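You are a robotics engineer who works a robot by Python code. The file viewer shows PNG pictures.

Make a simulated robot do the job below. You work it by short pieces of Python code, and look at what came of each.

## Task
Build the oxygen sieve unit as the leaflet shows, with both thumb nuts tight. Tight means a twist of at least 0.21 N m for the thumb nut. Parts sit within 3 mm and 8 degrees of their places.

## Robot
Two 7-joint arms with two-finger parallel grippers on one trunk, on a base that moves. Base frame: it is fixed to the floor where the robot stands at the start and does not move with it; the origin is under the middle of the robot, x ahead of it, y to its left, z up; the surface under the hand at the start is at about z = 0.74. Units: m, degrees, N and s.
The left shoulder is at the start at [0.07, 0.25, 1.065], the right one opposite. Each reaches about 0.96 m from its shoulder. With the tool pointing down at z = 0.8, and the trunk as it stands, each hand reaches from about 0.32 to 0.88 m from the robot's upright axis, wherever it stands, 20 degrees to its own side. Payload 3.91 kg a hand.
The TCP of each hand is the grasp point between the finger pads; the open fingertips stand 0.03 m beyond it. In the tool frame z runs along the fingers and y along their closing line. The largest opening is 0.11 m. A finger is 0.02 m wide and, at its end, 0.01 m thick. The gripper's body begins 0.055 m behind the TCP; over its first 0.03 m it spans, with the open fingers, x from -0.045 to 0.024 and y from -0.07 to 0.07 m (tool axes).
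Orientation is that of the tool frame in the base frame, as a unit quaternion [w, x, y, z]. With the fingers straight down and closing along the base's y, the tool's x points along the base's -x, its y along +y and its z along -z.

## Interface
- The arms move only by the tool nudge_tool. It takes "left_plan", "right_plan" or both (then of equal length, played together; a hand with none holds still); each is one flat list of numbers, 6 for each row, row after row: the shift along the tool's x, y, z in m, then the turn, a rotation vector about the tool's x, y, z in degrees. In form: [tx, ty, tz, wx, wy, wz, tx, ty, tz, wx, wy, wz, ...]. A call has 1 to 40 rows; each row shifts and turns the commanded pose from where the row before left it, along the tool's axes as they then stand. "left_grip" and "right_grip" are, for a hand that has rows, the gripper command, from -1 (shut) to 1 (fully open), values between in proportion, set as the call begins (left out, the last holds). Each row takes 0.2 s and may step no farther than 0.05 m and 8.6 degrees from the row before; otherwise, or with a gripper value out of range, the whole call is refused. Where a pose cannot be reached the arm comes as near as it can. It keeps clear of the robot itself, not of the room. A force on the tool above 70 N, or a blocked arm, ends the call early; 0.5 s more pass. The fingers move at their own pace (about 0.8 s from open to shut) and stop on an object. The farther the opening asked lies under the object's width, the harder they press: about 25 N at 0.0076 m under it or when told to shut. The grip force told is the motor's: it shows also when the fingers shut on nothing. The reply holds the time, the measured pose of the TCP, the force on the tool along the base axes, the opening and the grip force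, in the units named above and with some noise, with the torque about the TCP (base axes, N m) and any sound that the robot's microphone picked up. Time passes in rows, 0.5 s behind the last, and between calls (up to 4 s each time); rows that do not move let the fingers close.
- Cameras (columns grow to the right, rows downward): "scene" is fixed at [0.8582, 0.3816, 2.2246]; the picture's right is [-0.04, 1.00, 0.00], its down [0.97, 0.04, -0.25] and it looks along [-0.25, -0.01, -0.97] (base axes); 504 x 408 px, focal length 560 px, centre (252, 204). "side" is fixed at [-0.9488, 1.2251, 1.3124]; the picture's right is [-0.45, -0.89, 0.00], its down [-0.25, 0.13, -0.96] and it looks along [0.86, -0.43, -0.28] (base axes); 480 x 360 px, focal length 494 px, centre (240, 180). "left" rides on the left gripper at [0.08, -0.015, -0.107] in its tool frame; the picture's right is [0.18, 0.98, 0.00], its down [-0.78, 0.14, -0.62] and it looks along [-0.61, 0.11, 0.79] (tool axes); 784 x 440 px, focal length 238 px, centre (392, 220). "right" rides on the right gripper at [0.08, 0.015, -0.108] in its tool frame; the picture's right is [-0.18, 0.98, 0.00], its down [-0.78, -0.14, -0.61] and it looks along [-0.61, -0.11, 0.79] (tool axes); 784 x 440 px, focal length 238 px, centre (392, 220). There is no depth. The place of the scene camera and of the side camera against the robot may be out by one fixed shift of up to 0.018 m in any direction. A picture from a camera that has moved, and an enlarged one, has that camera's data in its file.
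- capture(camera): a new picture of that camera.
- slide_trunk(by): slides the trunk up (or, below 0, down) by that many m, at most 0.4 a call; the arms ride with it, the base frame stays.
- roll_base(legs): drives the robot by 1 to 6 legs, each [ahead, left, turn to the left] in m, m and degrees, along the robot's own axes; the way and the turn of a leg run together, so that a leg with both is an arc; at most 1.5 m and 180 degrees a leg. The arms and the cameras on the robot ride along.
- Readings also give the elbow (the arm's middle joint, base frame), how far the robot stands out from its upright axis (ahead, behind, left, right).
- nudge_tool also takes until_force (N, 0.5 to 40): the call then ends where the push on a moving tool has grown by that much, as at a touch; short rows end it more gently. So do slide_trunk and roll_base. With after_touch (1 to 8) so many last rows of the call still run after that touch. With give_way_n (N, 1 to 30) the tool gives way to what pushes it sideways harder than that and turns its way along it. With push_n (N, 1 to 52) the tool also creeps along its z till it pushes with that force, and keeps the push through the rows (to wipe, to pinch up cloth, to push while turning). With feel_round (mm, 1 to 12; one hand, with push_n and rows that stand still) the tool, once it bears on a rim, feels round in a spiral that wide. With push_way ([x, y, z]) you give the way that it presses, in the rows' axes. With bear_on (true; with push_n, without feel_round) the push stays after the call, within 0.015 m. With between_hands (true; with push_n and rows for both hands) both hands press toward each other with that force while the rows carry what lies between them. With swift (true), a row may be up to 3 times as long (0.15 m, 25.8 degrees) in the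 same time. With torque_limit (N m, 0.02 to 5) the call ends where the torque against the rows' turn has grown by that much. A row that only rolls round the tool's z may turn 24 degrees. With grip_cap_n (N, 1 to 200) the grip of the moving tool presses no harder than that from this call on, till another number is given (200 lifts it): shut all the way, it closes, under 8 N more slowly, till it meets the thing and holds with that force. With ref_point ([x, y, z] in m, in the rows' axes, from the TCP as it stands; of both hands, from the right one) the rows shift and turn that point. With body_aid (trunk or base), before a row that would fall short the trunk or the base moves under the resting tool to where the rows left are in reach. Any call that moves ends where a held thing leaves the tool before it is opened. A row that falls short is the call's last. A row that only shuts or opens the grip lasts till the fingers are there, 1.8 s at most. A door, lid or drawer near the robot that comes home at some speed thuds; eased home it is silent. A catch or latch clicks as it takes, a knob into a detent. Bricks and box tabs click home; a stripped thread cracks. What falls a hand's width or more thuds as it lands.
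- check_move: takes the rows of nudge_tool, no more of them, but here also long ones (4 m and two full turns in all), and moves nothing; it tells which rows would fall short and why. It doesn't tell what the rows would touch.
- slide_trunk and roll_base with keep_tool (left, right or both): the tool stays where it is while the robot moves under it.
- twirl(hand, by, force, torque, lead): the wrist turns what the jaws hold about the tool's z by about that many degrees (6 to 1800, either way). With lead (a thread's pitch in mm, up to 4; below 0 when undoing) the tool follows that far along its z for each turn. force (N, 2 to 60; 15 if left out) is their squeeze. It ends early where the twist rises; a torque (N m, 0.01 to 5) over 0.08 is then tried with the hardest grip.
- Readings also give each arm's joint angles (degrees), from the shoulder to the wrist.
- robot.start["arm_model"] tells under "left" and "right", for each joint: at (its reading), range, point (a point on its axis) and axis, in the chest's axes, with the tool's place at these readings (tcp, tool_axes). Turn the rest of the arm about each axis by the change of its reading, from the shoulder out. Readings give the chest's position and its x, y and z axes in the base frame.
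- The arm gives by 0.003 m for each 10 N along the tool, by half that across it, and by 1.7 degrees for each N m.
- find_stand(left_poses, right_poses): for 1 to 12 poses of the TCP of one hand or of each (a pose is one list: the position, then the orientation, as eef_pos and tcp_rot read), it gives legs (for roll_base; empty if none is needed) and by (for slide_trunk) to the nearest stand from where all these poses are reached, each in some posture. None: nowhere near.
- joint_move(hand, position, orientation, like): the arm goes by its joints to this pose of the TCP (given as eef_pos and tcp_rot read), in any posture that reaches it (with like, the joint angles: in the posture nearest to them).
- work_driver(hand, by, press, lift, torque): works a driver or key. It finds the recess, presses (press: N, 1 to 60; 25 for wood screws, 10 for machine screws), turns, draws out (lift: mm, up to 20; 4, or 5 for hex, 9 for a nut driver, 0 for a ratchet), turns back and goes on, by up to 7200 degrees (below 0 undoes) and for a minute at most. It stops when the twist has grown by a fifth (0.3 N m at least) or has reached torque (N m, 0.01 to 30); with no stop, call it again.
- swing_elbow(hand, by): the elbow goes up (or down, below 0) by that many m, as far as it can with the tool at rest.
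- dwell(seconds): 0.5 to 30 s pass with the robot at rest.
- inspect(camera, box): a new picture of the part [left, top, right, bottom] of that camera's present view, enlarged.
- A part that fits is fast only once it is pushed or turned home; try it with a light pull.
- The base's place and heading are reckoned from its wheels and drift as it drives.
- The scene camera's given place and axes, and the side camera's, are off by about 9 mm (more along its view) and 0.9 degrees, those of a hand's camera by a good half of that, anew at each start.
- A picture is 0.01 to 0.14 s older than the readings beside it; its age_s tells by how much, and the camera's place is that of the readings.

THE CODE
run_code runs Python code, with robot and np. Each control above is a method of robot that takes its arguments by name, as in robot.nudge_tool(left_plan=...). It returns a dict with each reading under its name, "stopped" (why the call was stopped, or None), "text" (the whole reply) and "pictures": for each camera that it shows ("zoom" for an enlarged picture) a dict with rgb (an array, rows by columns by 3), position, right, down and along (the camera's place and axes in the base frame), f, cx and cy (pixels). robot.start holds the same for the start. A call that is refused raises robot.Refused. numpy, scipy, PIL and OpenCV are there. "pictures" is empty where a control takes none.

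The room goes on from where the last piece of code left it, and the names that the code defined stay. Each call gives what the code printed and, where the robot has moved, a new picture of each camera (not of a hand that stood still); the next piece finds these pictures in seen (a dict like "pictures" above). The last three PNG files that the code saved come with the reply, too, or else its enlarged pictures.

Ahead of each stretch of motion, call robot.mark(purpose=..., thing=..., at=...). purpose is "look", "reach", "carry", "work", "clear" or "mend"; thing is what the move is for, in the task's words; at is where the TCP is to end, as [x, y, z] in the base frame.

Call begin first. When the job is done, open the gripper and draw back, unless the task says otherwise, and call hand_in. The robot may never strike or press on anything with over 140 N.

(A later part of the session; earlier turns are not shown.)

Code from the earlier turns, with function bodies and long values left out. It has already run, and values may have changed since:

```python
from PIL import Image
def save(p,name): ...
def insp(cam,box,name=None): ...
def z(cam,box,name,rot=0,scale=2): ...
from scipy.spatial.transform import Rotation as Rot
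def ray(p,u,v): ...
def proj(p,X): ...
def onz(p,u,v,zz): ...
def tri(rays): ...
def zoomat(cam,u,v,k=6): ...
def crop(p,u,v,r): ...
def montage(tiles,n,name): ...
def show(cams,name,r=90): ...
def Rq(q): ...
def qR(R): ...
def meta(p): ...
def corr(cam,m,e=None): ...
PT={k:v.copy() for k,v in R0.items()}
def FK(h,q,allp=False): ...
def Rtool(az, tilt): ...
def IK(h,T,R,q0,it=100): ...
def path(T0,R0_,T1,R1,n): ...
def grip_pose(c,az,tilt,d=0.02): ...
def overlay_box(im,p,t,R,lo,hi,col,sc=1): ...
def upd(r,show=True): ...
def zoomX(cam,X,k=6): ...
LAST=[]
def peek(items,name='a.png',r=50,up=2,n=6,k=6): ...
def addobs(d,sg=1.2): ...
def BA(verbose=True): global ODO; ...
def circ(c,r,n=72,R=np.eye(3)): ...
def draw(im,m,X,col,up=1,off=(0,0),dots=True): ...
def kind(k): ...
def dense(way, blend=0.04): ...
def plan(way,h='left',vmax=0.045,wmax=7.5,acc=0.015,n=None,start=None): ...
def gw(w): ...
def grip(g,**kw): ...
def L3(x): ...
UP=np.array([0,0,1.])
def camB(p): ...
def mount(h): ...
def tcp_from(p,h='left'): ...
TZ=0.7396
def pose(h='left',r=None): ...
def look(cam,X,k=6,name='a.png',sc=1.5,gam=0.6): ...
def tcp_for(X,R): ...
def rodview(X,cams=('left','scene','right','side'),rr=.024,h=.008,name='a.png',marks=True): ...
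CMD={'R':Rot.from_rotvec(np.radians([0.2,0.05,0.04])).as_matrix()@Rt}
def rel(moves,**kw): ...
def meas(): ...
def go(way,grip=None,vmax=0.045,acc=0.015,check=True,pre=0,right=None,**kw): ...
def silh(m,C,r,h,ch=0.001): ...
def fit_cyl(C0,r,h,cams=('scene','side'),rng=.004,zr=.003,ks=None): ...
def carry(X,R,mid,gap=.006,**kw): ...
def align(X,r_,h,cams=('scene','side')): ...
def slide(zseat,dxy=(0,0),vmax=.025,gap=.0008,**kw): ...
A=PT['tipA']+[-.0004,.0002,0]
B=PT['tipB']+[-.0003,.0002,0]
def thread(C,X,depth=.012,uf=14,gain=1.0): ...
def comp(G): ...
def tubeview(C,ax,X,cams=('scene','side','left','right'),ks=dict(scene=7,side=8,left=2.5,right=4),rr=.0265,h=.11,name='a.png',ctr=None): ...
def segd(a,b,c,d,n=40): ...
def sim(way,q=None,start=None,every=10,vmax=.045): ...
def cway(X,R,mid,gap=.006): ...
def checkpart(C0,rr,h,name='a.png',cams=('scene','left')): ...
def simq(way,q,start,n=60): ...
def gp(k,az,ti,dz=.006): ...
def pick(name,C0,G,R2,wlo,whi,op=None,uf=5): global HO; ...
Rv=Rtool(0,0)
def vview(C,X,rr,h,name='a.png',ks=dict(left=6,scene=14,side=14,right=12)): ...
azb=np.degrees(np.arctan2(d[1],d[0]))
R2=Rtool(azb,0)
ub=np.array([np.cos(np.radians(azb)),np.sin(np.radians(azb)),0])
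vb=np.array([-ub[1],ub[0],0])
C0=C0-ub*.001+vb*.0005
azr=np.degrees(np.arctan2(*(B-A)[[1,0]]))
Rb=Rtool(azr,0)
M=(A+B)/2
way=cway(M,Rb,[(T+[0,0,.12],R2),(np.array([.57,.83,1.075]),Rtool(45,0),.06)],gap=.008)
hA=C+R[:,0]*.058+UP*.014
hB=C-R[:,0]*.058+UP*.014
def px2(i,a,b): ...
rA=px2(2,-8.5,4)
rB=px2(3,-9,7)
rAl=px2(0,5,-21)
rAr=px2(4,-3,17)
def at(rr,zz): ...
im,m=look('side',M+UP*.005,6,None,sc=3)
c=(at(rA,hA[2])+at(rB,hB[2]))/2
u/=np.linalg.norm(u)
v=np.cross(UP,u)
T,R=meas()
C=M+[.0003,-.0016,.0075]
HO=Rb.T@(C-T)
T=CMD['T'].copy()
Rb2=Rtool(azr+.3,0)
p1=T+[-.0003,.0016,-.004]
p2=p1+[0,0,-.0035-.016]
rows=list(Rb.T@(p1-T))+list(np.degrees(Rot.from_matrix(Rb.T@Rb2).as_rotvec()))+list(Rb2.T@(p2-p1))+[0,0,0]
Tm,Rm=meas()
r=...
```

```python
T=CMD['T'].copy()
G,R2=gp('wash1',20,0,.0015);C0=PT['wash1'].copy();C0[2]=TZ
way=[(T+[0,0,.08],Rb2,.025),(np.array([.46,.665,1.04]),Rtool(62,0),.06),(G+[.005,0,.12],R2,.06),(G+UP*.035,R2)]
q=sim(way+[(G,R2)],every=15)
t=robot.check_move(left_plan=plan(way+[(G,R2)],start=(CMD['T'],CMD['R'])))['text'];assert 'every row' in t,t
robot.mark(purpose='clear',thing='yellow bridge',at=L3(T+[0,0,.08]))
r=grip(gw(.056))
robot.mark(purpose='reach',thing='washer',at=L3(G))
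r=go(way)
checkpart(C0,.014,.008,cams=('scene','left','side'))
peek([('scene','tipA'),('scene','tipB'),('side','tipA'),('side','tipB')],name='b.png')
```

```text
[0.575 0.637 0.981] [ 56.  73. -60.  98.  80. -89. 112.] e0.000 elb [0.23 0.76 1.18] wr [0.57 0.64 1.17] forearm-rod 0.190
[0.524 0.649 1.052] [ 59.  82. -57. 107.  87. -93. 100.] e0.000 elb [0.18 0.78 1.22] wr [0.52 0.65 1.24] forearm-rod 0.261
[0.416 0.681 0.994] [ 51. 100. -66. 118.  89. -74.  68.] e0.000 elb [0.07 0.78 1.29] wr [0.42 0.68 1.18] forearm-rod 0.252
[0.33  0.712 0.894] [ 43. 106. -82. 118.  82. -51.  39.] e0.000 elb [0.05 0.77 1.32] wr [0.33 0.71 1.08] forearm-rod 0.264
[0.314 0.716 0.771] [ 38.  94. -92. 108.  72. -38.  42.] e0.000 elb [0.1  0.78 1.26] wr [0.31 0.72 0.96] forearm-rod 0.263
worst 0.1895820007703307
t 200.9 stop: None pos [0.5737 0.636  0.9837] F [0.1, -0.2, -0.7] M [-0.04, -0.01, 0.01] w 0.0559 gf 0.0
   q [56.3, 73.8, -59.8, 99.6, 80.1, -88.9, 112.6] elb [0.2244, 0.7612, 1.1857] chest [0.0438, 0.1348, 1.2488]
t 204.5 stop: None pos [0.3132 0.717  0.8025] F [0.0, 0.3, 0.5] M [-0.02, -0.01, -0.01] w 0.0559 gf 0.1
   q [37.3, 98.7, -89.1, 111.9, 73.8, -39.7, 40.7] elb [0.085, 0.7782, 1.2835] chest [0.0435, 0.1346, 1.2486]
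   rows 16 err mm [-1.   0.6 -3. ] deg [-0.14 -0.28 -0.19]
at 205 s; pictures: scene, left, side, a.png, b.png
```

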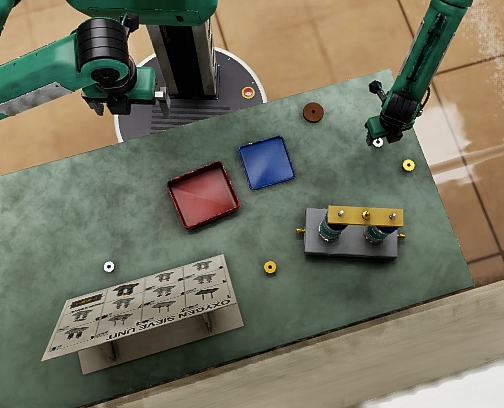

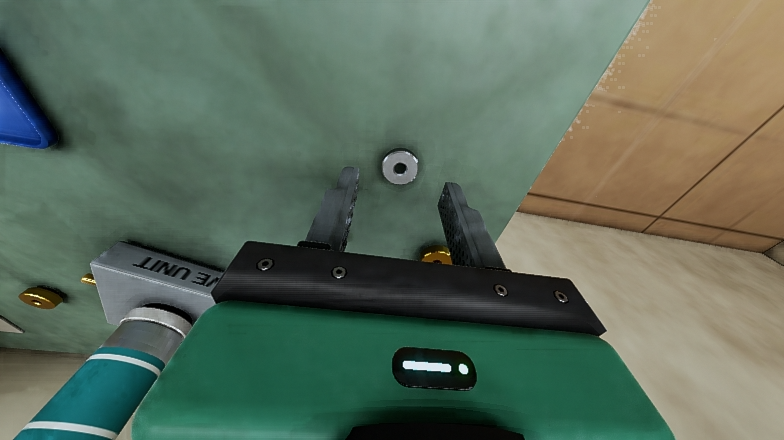

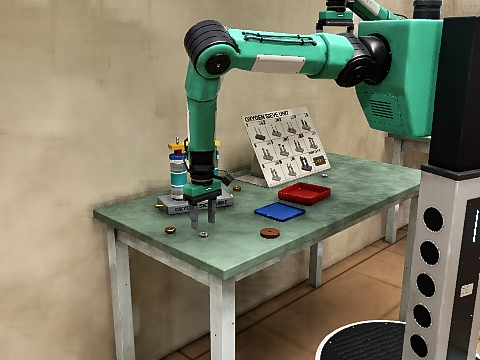

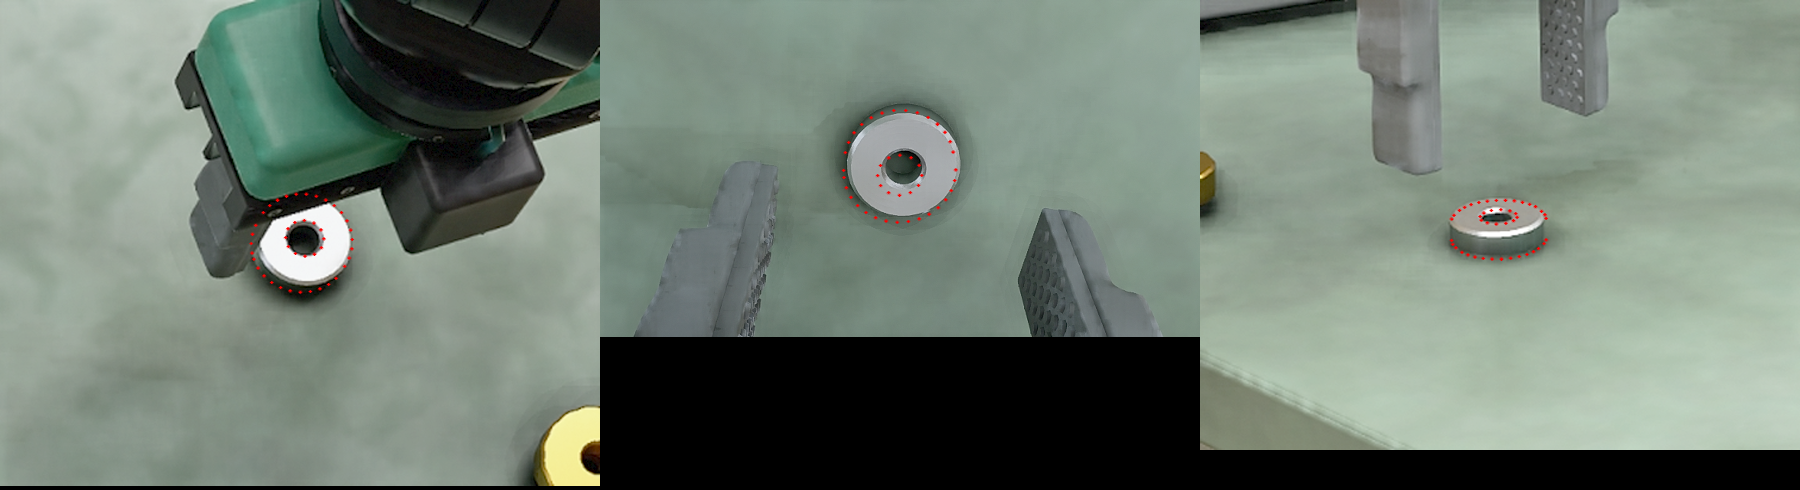

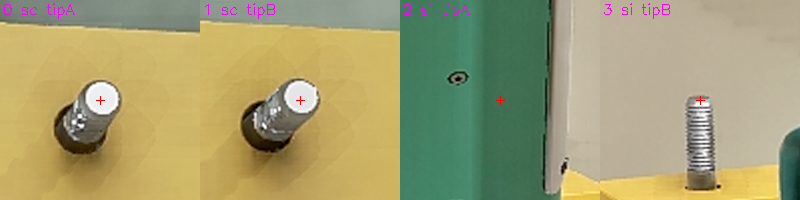

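```python
pick('washer',C0,G+[-.0003,0,.0003],R2,.024,.031)
T=CMD['T'].copy()
way=cway(B,Rv,[(T+[.005,0,.07],R2),(np.array([.42,.71,.96]),Rtool(8,0),.08),(np.array([.50,.70,1.075]),Rv,.05)])
robot.mark(purpose='carry',thing='washer onto the left rod',at=L3(tcp_for(B-UP*.025,Rv)))
r=go(way)
T,R=meas();C=T+R@HO;print(C-B)
vview(C,B,.014,.008)
```

```text
t 206.3 stop: None pos [0.3163 0.716  0.7721] F [0.0, 0.5, -0.1] M [-0.02, -0.01, -0.01] w 0.0559 gf 0.1
   q [35.8, 94.9, -90.3, 108.6, 71.5, -37.3, 42.7] elb [0.1011, 0.7829, 1.2597] chest [0.0435, 0.1346, 1.2485]
   rows 4 err mm [ 2.  -0.1 -1.4] deg [-0.09 -0.24 -0.18]
t 206.9 stop: None pos [0.3165 0.7149 0.7733] F [0.7, 0.0, 1.5] M [0.02, 0.01, -0.04] w 0.0264 gf 24.9
   q [35.8, 94.9, -90.2, 108.7, 71.1, -37.6, 43.1] elb [0.1011, 0.7829, 1.2597] chest [0.0435, 0.1344, 1.2486]
HO [0.0023 0.0022 0.0335]
t 210.2 stop: None pos [0.5775 0.6942 1.03  ] F [-0.5, 0.0, -0.4] M [-0.04, 0.01, -0.01] w 0.0264 gf 25.1
   q [57.7, 76.3, -55.1, 93.5, 82.8, -93.4, 14.7] elb [0.2078, 0.7678, 1.2018] chest [0.0458, 0.1345, 1.2506]
   rows 14 err mm [-1.5 -0.2  0.2] deg [-0.06 -0.26  0.05]
[-0.0013 -0.0002  0.0062]
at 210 s; pictures: scene, left, side, a.png
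```

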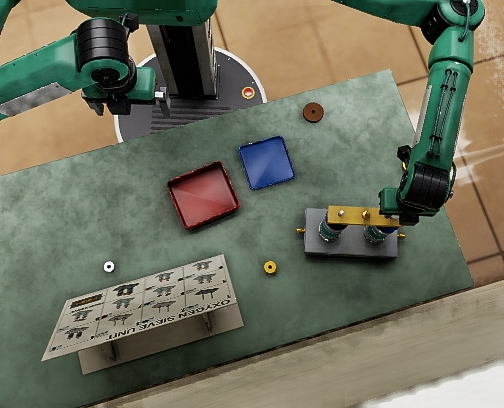

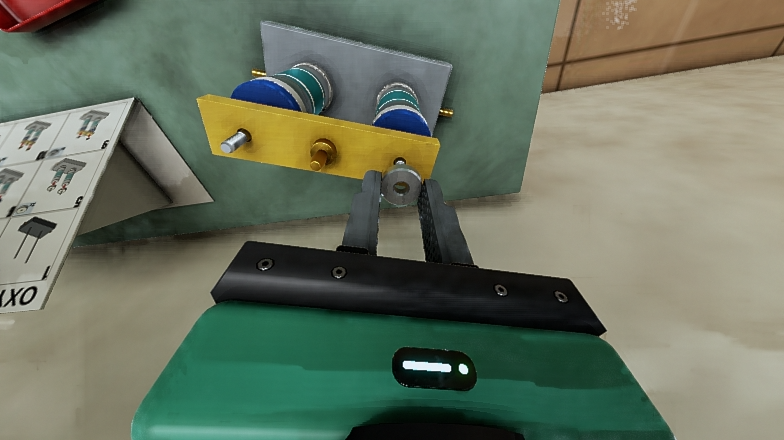

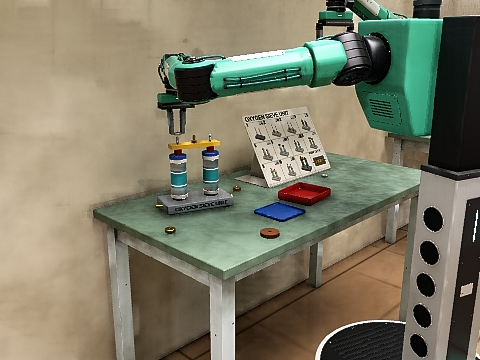

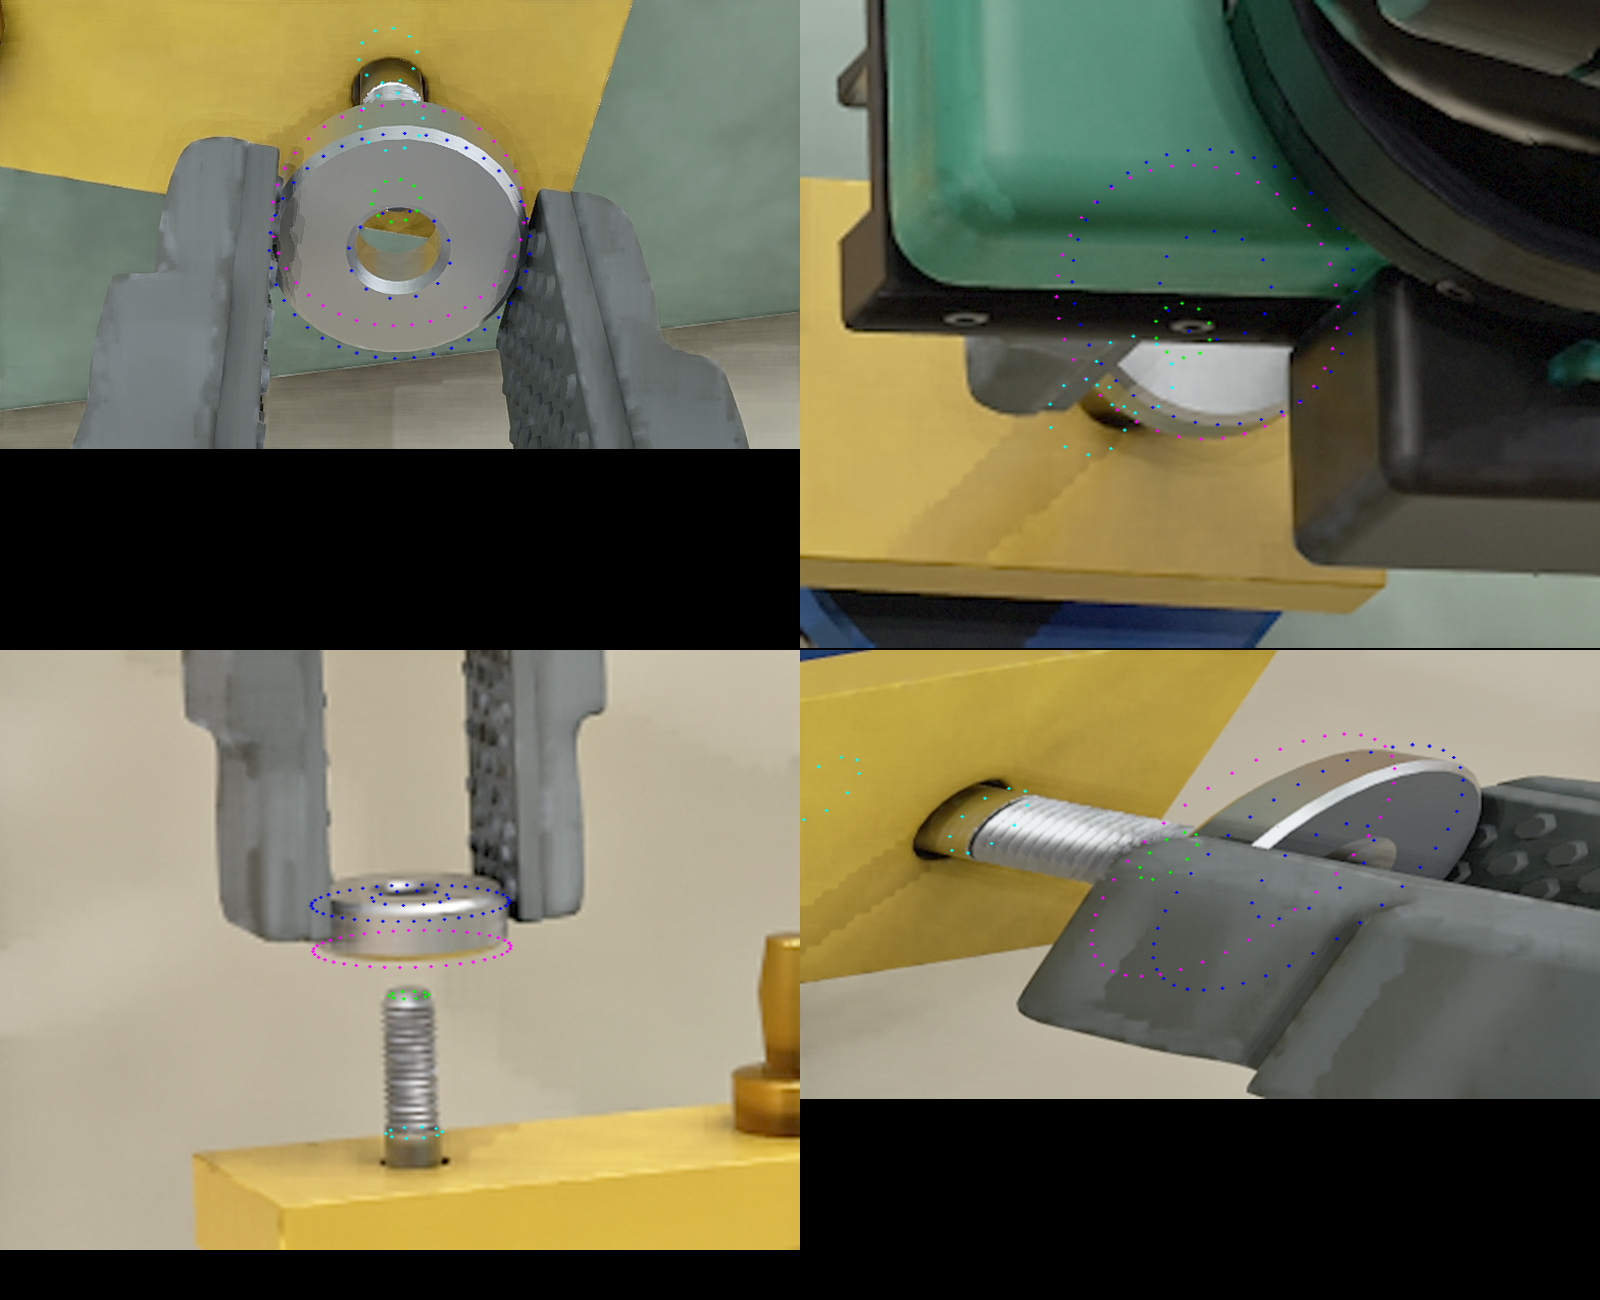

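```python
C=B+[-.0012,-.0001,.0069]
T,R=meas();HO=Rv.T@(C-T);print(HO)
r=thread(C,B,depth=.0240,gain=.9)
look('side',B-UP*.02,14,'a.png');
T=CMD['T'].copy()
C0=PT['wash2'].copy();C0[2]=TZ
for az,ti in[(-20,0),(-30,20)]:
    G,R2=gp('wash2',az,ti,.0015)
    way=[(T+[0,0,.055],Rv,.02),(np.array([.52,.60,1.06]),Rtool(-3,0),.05),(np.array([.56,.25,.96]),Rtool(az*.7,ti*.7),.1),(G+[-.02,.02,.10],R2,.06),(G+UP*.035,R2)]
    q=sim(way+[(G,R2)],every=10)
```

```text
[0.002  0.0001 0.0328]
t 211.8 stop: None pos [0.578  0.6946 0.999 ] F [-3.4, 1.4, 1.6] M [0.04, 0.11, -0.02] w 0.0264 gf 24.9
   q [55.1, 75.4, -56.0, 92.4, 81.6, -90.2, 14.5] elb [0.2102, 0.7646, 1.1936] chest [0.0436, 0.1354, 1.2511]
   held bottom - tip [ -0.1   0.5 -23.7]
[0.579 0.694 0.999] [ 55.  75. -56.  92.  81. -90.  14.] e0.000 elb [0.22 0.77 1.19] wr [0.58 0.69 1.19] forearm-rod 0.199
[0.533 0.614 1.057] [ 58.  78. -54. 109.  85. -96.  26.] e0.000 elb [0.2  0.77 1.21] wr [0.53 0.61 1.25] forearm-rod 0.263
[0.534 0.473 1.024] [ 58.  64. -58. 117.  79. -99.  42.] e0.000 elb [0.28 0.74 1.16] wr [0.53 0.47 1.21] forearm-rod 0.237
[0.551 0.33  0.983] [  59.   44.  -64.  114.   71. -102.   52.] e0.000 elb [0.37 0.65 1.11] wr [0.55 0.33 1.17] forearm-rod 0.201
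[0.587 0.194 0.937] [  60.   24.  -71.  100.   64. -100.   53.] e0.000 elb [0.44 0.53 1.07] wr [0.59 0.19 1.13] forearm-rod 0.167
[0.647 0.064 0.884] [ 62.   3. -75.  71.  60. -92.  45.] e0.000 elb [0.47 0.39 1.07] wr [0.65 0.06 1.07] forearm-rod 0.232
[0.683 0.009 0.771] [ 59. -13. -78.  37.  57. -77.  30.] e0.000 elb [0.44 0.27 1.06] wr [0.68 0.01 0.96] forearm-rod 0.338
worst 0.16665124839408774
[0.579 0.694 0.999] [ 55.  75. -56.  92.  81. -90.  14.] e0.000 elb [0.22 0.77 1.19] wr [0.58 0.69 1.19] forearm-rod 0.199
[0.533 0.614 1.057] [ 58.  78. -54. 109.  85. -96.  26.] e0.000 elb [0.2  0.77 1.21] wr [0.53 0.61 1.25] forearm-rod 0.263
[0.534 0.474 1.024] [ 57.  66. -57. 120.  77. -94.  39.] e0.000 elb [0.26 0.74 1.16] wr [0.52 0.48 1.21] forearm-rod 0.243
[0.551 0.331 0.983] [ 57.  48. -64. 121.  63. -94.  48.] e0.000 elb [0.35 0.67 1.1 ] wr [0.52 0.34 1.17] forearm-rod 0.214
[0.587 0.195 0.938] [ 57.  29. -71. 109.  52. -90.  49.] e0.000 elb [0.42 0.56 1.06] wr [0.54 0.21 1.12] forearm-rod 0.173
[0.646 0.064 0.886] [ 58.  10. -76.  86.  46. -80.  42.] e0.000 elb [0.45 0.44 1.05] wr [0.59 0.09 1.07] forearm-rod 0.197
[0.683 0.009 0.773] [ 54.  -2. -79.  60.  42. -64.  34.] e0.000 elb [0.44 0.35 1.02] wr [0.63 0.04 0.95] forearm-rod 0.267
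worst 0.16723463464119545
at 212 s; pictures: scene, left, side, a.png
```

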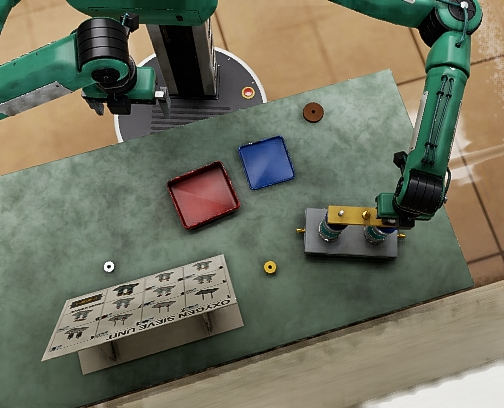

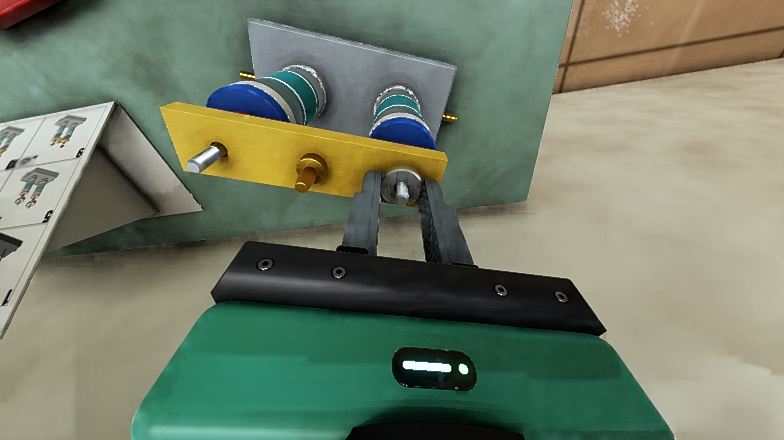

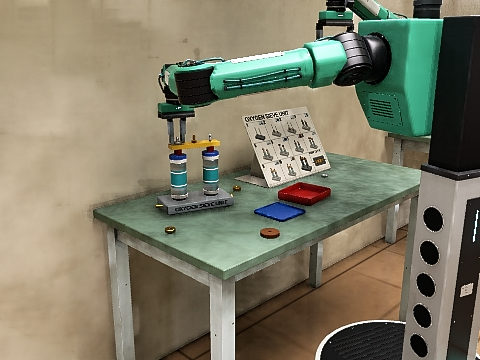

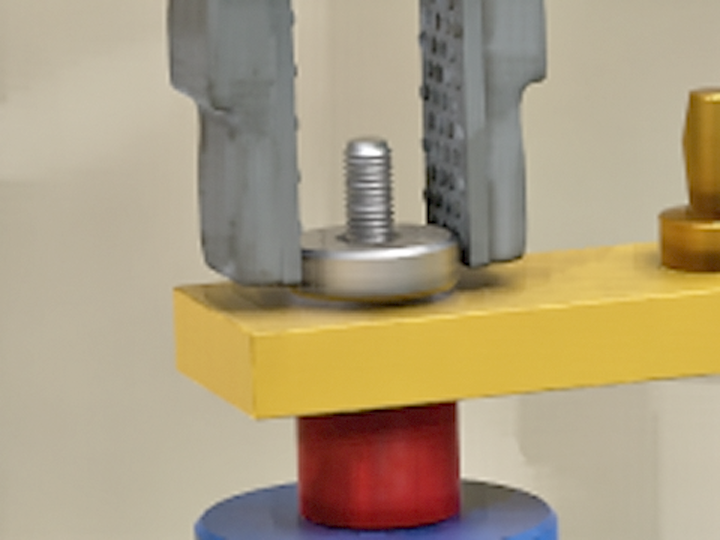

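```python
G,R2=gp('wash2',0,0,.0015)
way=[(T+[0,0,.05],Rv,.02),(np.array([.515,.62,1.05]),Rv,.04),(np.array([.55,.28,.91]),Rv,.1),(G+[-.015,.02,.10],R2,.06),(G+UP*.035,R2)]
q=sim(way+[(G,R2)],every=30)
t=robot.check_move(left_plan=plan(way+[(G,R2)],start=(CMD['T'],CMD['R'])))['text'];assert 'every row' in t,t
robot.mark(purpose='clear',thing='washer on the left rod',at=L3(T+[0,0,.05]))
r=grip(gw(.048))
robot.mark(purpose='reach',thing='second washer',at=L3(G))
r=go(way)
checkpart(C0,.014,.008,cams=('scene','left'))
peek([('scene','tipA'),('scene','tipB'),('side','tipA'),('side','tipB')],name='b.png')
```

```text
[0.579 0.694 0.999] [ 55.  75. -56.  92.  81. -90.  14.] e0.000 elb [0.22 0.77 1.19] wr [0.58 0.69 1.19] forearm-rod 0.199
[0.545 0.341 0.936] [ 54.  46. -66. 114.  67. -97.  62.] e0.000 elb [0.35 0.66 1.09] wr [0.54 0.34 1.13] forearm-rod 0.188
[0.683 0.009 0.771] [ 58. -13. -76.  37.  55. -77.  50.] e0.000 elb [0.44 0.27 1.05] wr [0.68 0.01 0.96] forearm-rod 0.339
worst 0.16756300789020726
t 212.6 stop: None pos [0.5797 0.6938 0.9996] F [-0.7, 0.5, -0.9] M [0.01, 0.03, 0.0] w 0.0476 gf 0.0
   q [55.0, 75.6, -56.0, 92.7, 81.5, -89.6, 14.7] elb [0.2111, 0.7656, 1.1948] chest [0.0443, 0.1349, 1.2506]
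t 217.9 stop: None pos [0.6847 0.008  0.8053] F [-0.8, -0.3, 0.6] M [0.0, -0.01, 0.01] w 0.0476 gf 0.0
   q [60.4, -9.7, -76.6, 45.9, 56.0, -81.8, 54.6] elb [0.4566, 0.2945, 1.0585] chest [0.0451, 0.1316, 1.2483]
   rows 22 err mm [ 1.  -0.4 -0.6] deg [ 0.09 -0.43  0.07]
at 218 s; pictures: scene, left, side, a.png, b.png
```

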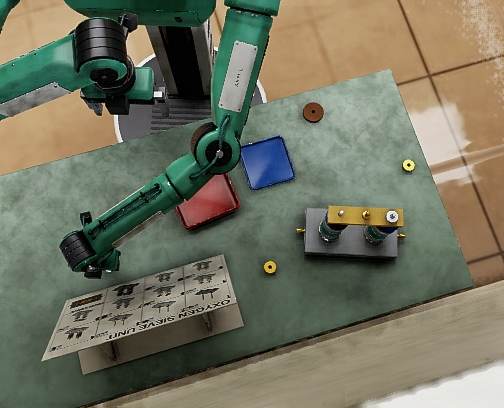

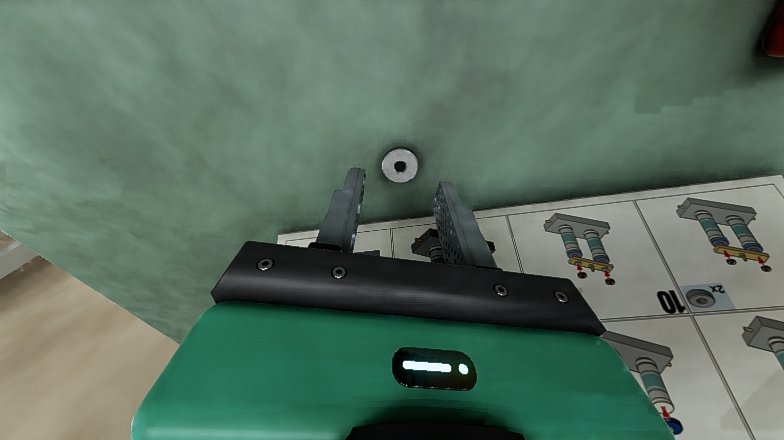

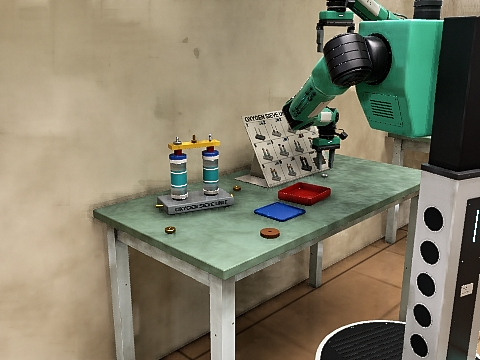

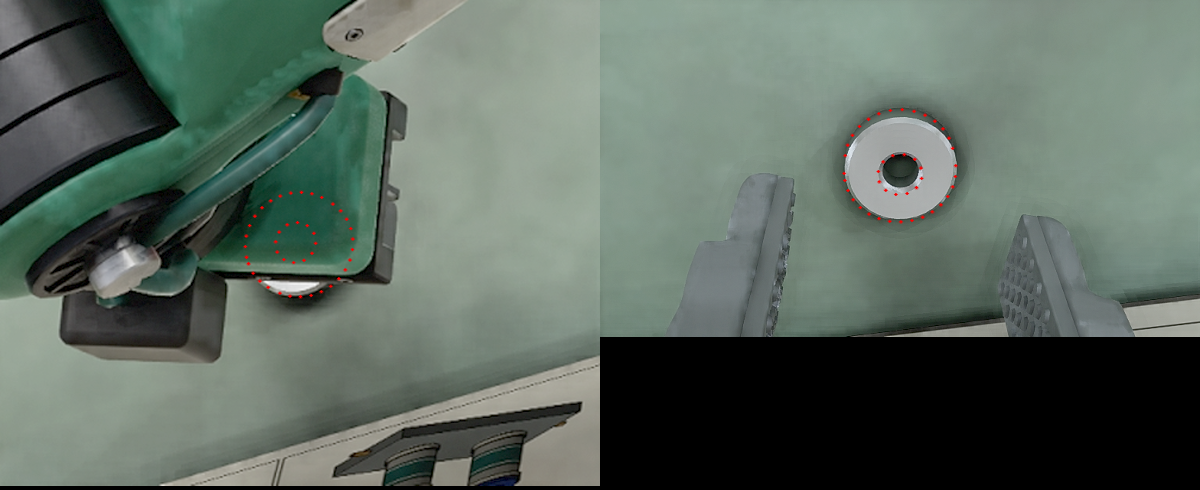

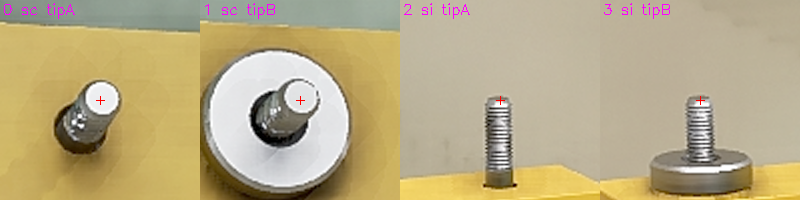

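```python
z('left',[540,175,784,320],'b.png',180,1.5)
pick('second washer',C0,G+[-.0003,0,.0003],R2,.024,.031)
T=CMD['T'].copy()
way=cway(A,Rv,[(T+[-.012,.01,.075],R2),(np.array([.585,.29,.96]),Rv,.08),(np.array([.575,.47,1.075]),Rv,.05)])
q=sim(way,every=30)
robot.mark(purpose='carry',thing='second washer onto the right rod',at=L3(tcp_for(A-UP*.025,Rv)))
r=go(way)
T,R=meas();C=T+R@HO;print(C-A)
vview(C,A,.014,.008)
```

```text
t 219.7 stop: None pos [0.6817 0.0086 0.7724] F [-0.3, 0.0, 0.2] M [0.02, 0.01, -0.02] w 0.0476 gf 0.1
   q [58.4, -11.5, -77.0, 40.7, 54.8, -78.2, 52.3] elb [0.4381, 0.2842, 1.0488] chest [0.0451, 0.1315, 1.2483]
   rows 4 err mm [ 0.4 -0.1  0.5] deg [ 0.08 -0.4   0.02]
t 220.5 stop: None pos [0.6812 0.0082 0.7721] F [0.1, 0.0, 1.1] M [0.04, -0.01, -0.01] w 0.0267 gf 25.4
   q [58.3, -11.6, -76.9, 40.5, 54.8, -78.3, 52.2] elb [0.4408, 0.2811, 1.0506] chest [0.0449, 0.1316, 1.2484]
HO [-0.0012  0.0002  0.0325]
[0.682 0.009 0.772] [ 58. -12. -77.  39.  55. -78.  51.] e0.000 elb [0.44 0.28 1.05] wr [0.68 0.01 0.96] forearm-rod 0.332
[0.591 0.282 0.96 ] [  60.   35.  -66.  105.   68. -101.   62.] e0.000 elb [0.41 0.6  1.09] wr [0.59 0.28 1.15] forearm-rod 0.176
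[0.573 0.578 1.029] [ 58.  70. -55. 105.  81. -97.  31.] e0.000 elb [0.25 0.75 1.18] wr [0.57 0.58 1.22] forearm-rod 0.227
worst 0.1655055249494911
t 225.4 stop: None pos [0.5704 0.5764 1.0299] F [-0.2, 0.0, -0.3] M [-0.02, 0.03, 0.0] w 0.0267 gf 25.1
   q [58.8, 70.4, -55.9, 105.9, 81.1, -96.6, 32.0] elb [0.2466, 0.7532, 1.1825] chest [0.0441, 0.1347, 1.2485]
   rows 19 err mm [-1.5 -1.2  1.9] deg [ 0.03 -0.39  0.05]
[-0.0013 -0.0012  0.0079]
at 225 s; pictures: scene, left, side, b.png, a.png
```

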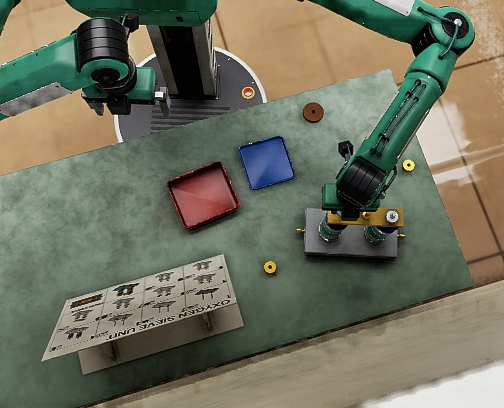

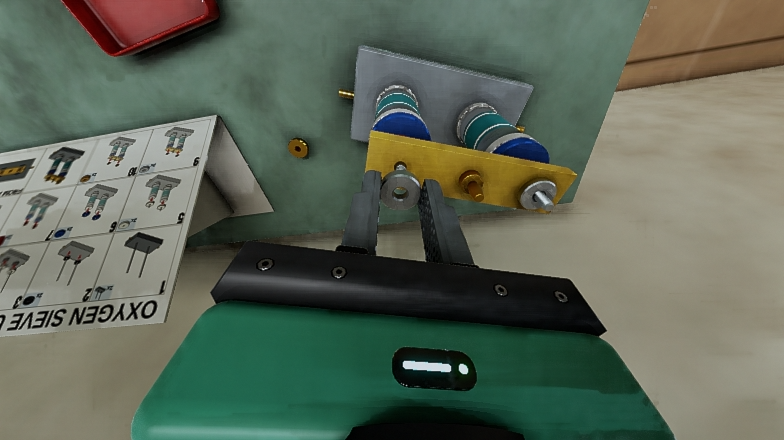

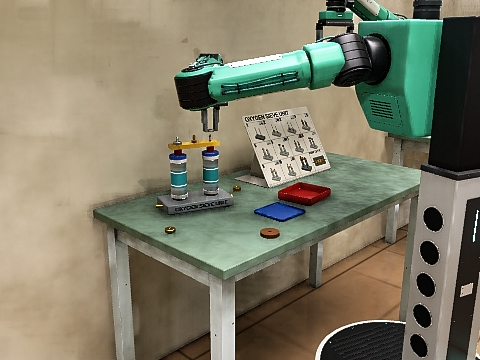

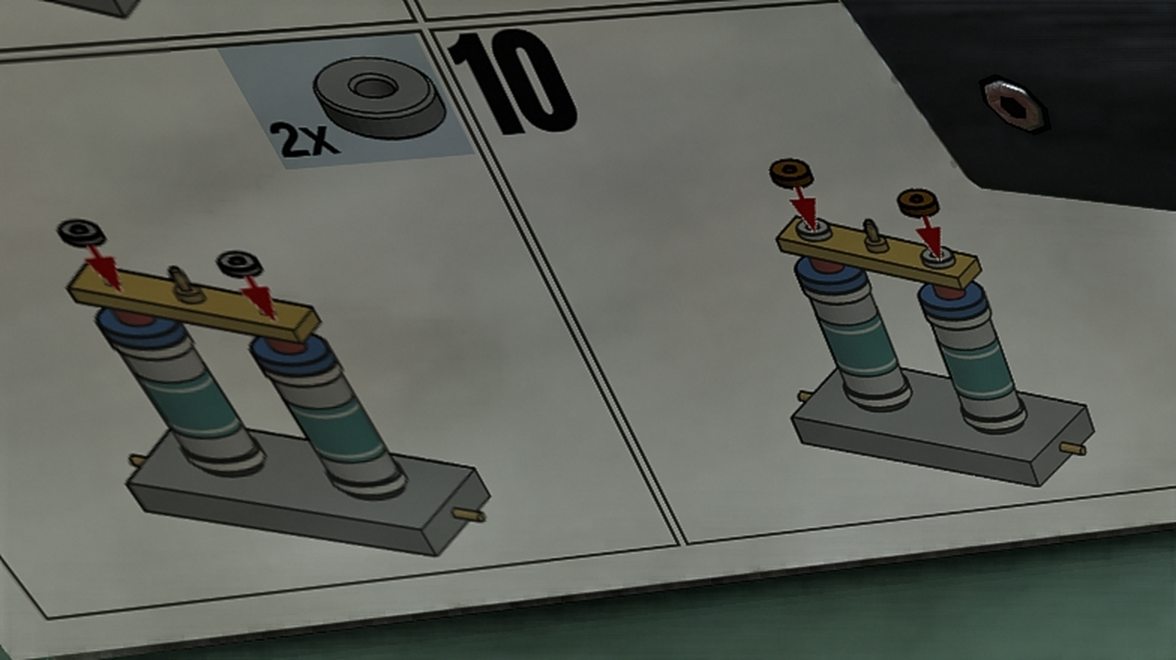

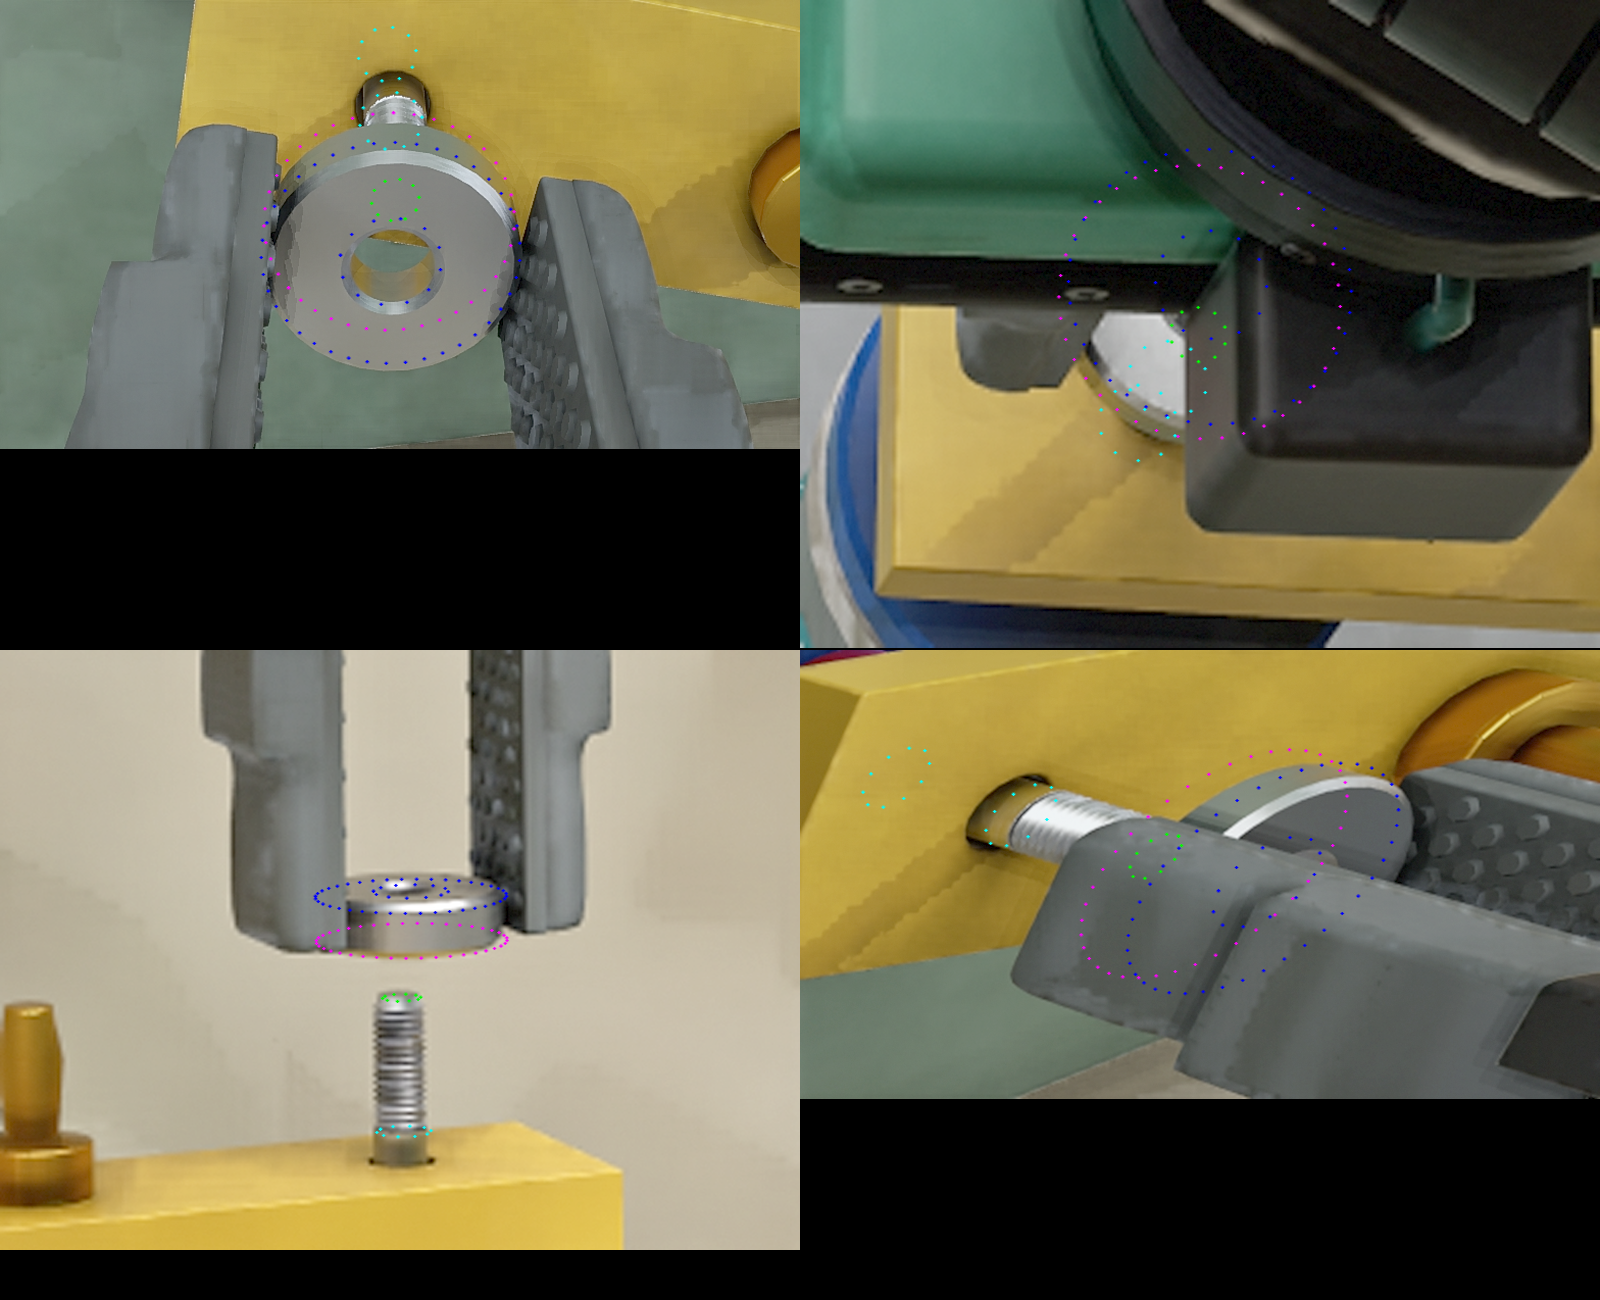

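```python
C=A+[-.0008,-.00145,.008]
T,R=meas();HO=Rv.T@(C-T);print(HO)
r=thread(C,A,depth=.0237,gain=.9)
look('side',A-UP*.02,14,'a.png');
T=CMD['T'].copy()
C0=PT['nut2'].copy();C0[2]=TZ
for az in(0,):
    G,R2=gp('nut2',az,0,.004)
    way=[(T+[0,0,.05],Rv,.02),(np.array([.64,.45,1.04]),R2,.06),(G+UP*.13,R2,.06),(G+UP*.04,R2)]
    q=sim(way+[(G,R2)],every=10)
```

```text
[-0.002  -0.0002  0.0324]
t 227.2 stop: None pos [0.5726 0.579  0.9971] F [-0.8, -0.2, 0.1] M [-0.03, 0.02, -0.01] w 0.0267 gf 25.3
   q [55.8, 70.1, -57.0, 105.0, 79.1, -93.0, 31.4] elb [0.2462, 0.7512, 1.1745] chest [0.0441, 0.1347, 1.2484]
   held bottom - tip [  0.6   1.1 -24.8]
[0.573 0.579 0.997] [ 56.  70. -57. 104.  79. -93.  31.] e0.000 elb [0.25 0.75 1.17] wr [0.57 0.58 1.19] forearm-rod 0.197
[0.586 0.555 1.046] [  61.   66.  -56.  104.   81. -100.   34.] e0.000 elb [0.27 0.74 1.17] wr [0.59 0.55 1.24] forearm-rod 0.239
[0.621 0.487 1.041] [  64.   56.  -58.  101.   78. -103.   40.] e0.000 elb [0.33 0.7  1.15] wr [0.62 0.49 1.23] forearm-rod 0.221
[0.648 0.446 1.002] [  63.   49.  -60.   96.   73. -100.   41.] e0.000 elb [0.36 0.67 1.13] wr [0.65 0.45 1.19] forearm-rod 0.186
[0.665 0.433 0.925] [ 59.  45. -63.  90.  68. -93.  39.] e0.000 elb [0.37 0.65 1.1 ] wr [0.67 0.43 1.12] forearm-rod 0.135
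[0.671 0.429 0.851] [ 54.  42. -66.  84.  65. -86.  37.] e0.000 elb [0.37 0.64 1.07] wr [0.67 0.43 1.04] forearm-rod 0.095
[0.671 0.429 0.774] [ 50.  39. -68.  76.  61. -79.  34.] e0.000 elb [0.36 0.62 1.05] wr [0.67 0.43 0.96] forearm-rod 0.077
worst 0.07697883880711648
at 227 s; pictures: scene, left, side, a.png
```

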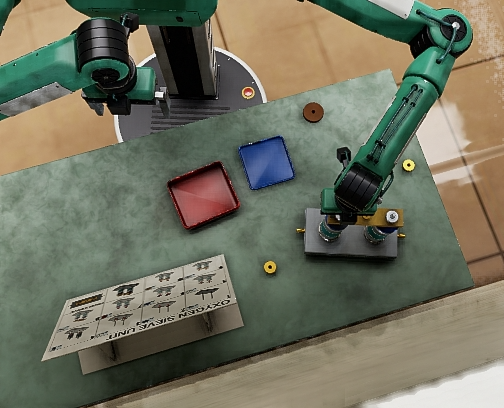

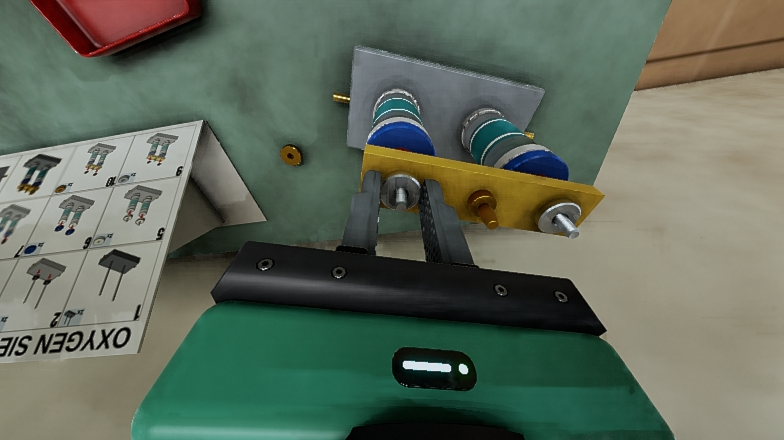

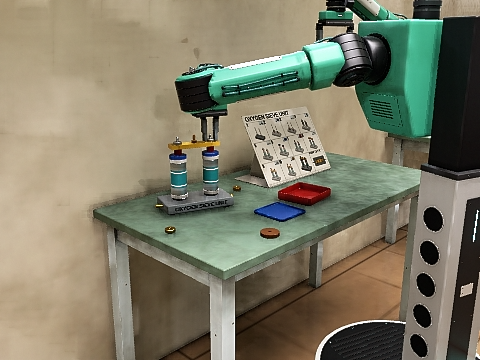

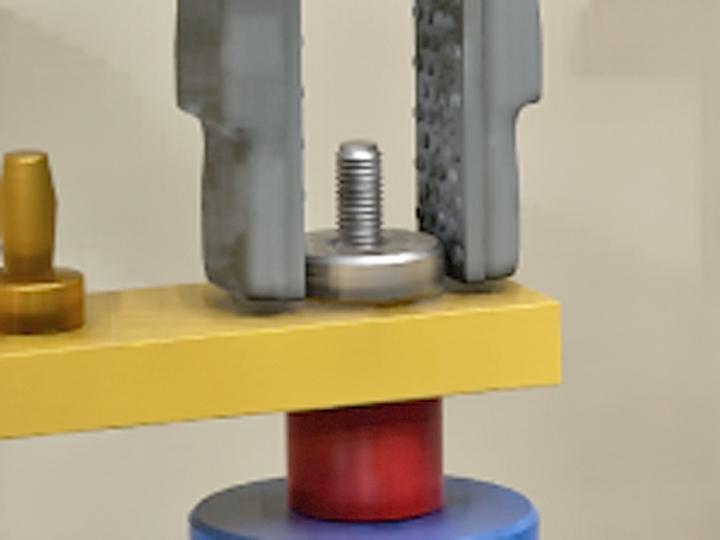

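```python
G,R2=gp('nut2',0,0,.0025)
way=[(T+[0,0,.05],Rv,.02),(np.array([.64,.45,1.04]),R2,.06),(G+UP*.17,R2)]
t=robot.check_move(left_plan=plan(way,start=(CMD['T'],CMD['R'])))['text'];assert 'every row' in t,t
robot.mark(purpose='clear',thing='washer on the right rod',at=L3(T+[0,0,.05]))
r=grip(gw(.052))
robot.mark(purpose='reach',thing='thumb nut',at=L3(G))
r=go(way)
r=upd(robot.swing_elbow(hand='left',by=0.13))
print(meas()[0]-CMD['T'])
q=sim([(G,R2)],every=20)
checkpart(C0+UP*.005,.016,.010,cams=('scene','left'))
```

```text
t 227.7 stop: None pos [0.5728 0.579  0.9966] F [0.1, 0.5, 0.5] M [0.0, -0.02, -0.03] w 0.0518 gf 0.0
   q [55.8, 70.0, -57.0, 104.9, 79.2, -93.0, 31.4] elb [0.2462, 0.7512, 1.1745] chest [0.0441, 0.1347, 1.2485]
t 230.0 stop: None pos [0.67   0.4295 0.9417] F [0.2, 0.1, 0.2] M [-0.01, -0.01, -0.01] w 0.0518 gf 0.0
   q [60.3, 45.0, -63.0, 91.2, 69.2, -94.9, 40.4] elb [0.3707, 0.6503, 1.1094] chest [0.0444, 0.1334, 1.2476]
   rows 9 err mm [-0.8  0.4 -0.3] deg [ 0.01 -0.13  0.04]
t 231.6 stop: None pos [0.6697 0.429  0.9417] F [0.3, -0.2, 0.6] M [0.01, 0.01, 0.0] w 0.0518 gf 0.0
   q [91.2, 46.7, -108.2, 91.3, 90.1, -72.4, 44.6] elb [0.3987, 0.6617, 1.2486] chest [0.046, 0.1322, 1.2457]
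[-0.0008 -0.0002 -0.0002]
[0.671 0.429 0.942] [  91.   47. -108.   90.   90.  -72.   44.] e0.000 elb [0.4  0.66 1.24] wr [0.67 0.43 1.13] forearm-rod 0.194
[0.671 0.429 0.885] [  86.   45. -110.   87.   88.  -67.   43.] e0.000 elb [0.41 0.65 1.22] wr [0.67 0.43 1.08] forearm-rod 0.154
[0.671 0.429 0.829] [  81.   42. -111.   83.   86.  -63.   43.] e0.000 elb [0.42 0.64 1.19] wr [0.67 0.43 1.02] forearm-rod 0.118
[0.671 0.429 0.772] [  76.   39. -112.   77.   85.  -58.   41.] e0.000 elb [0.42 0.62 1.16] wr [0.67 0.43 0.96] forearm-rod 0.089
worst 0.08929780694162158
at 232 s; pictures: scene, left, side, a.png
```

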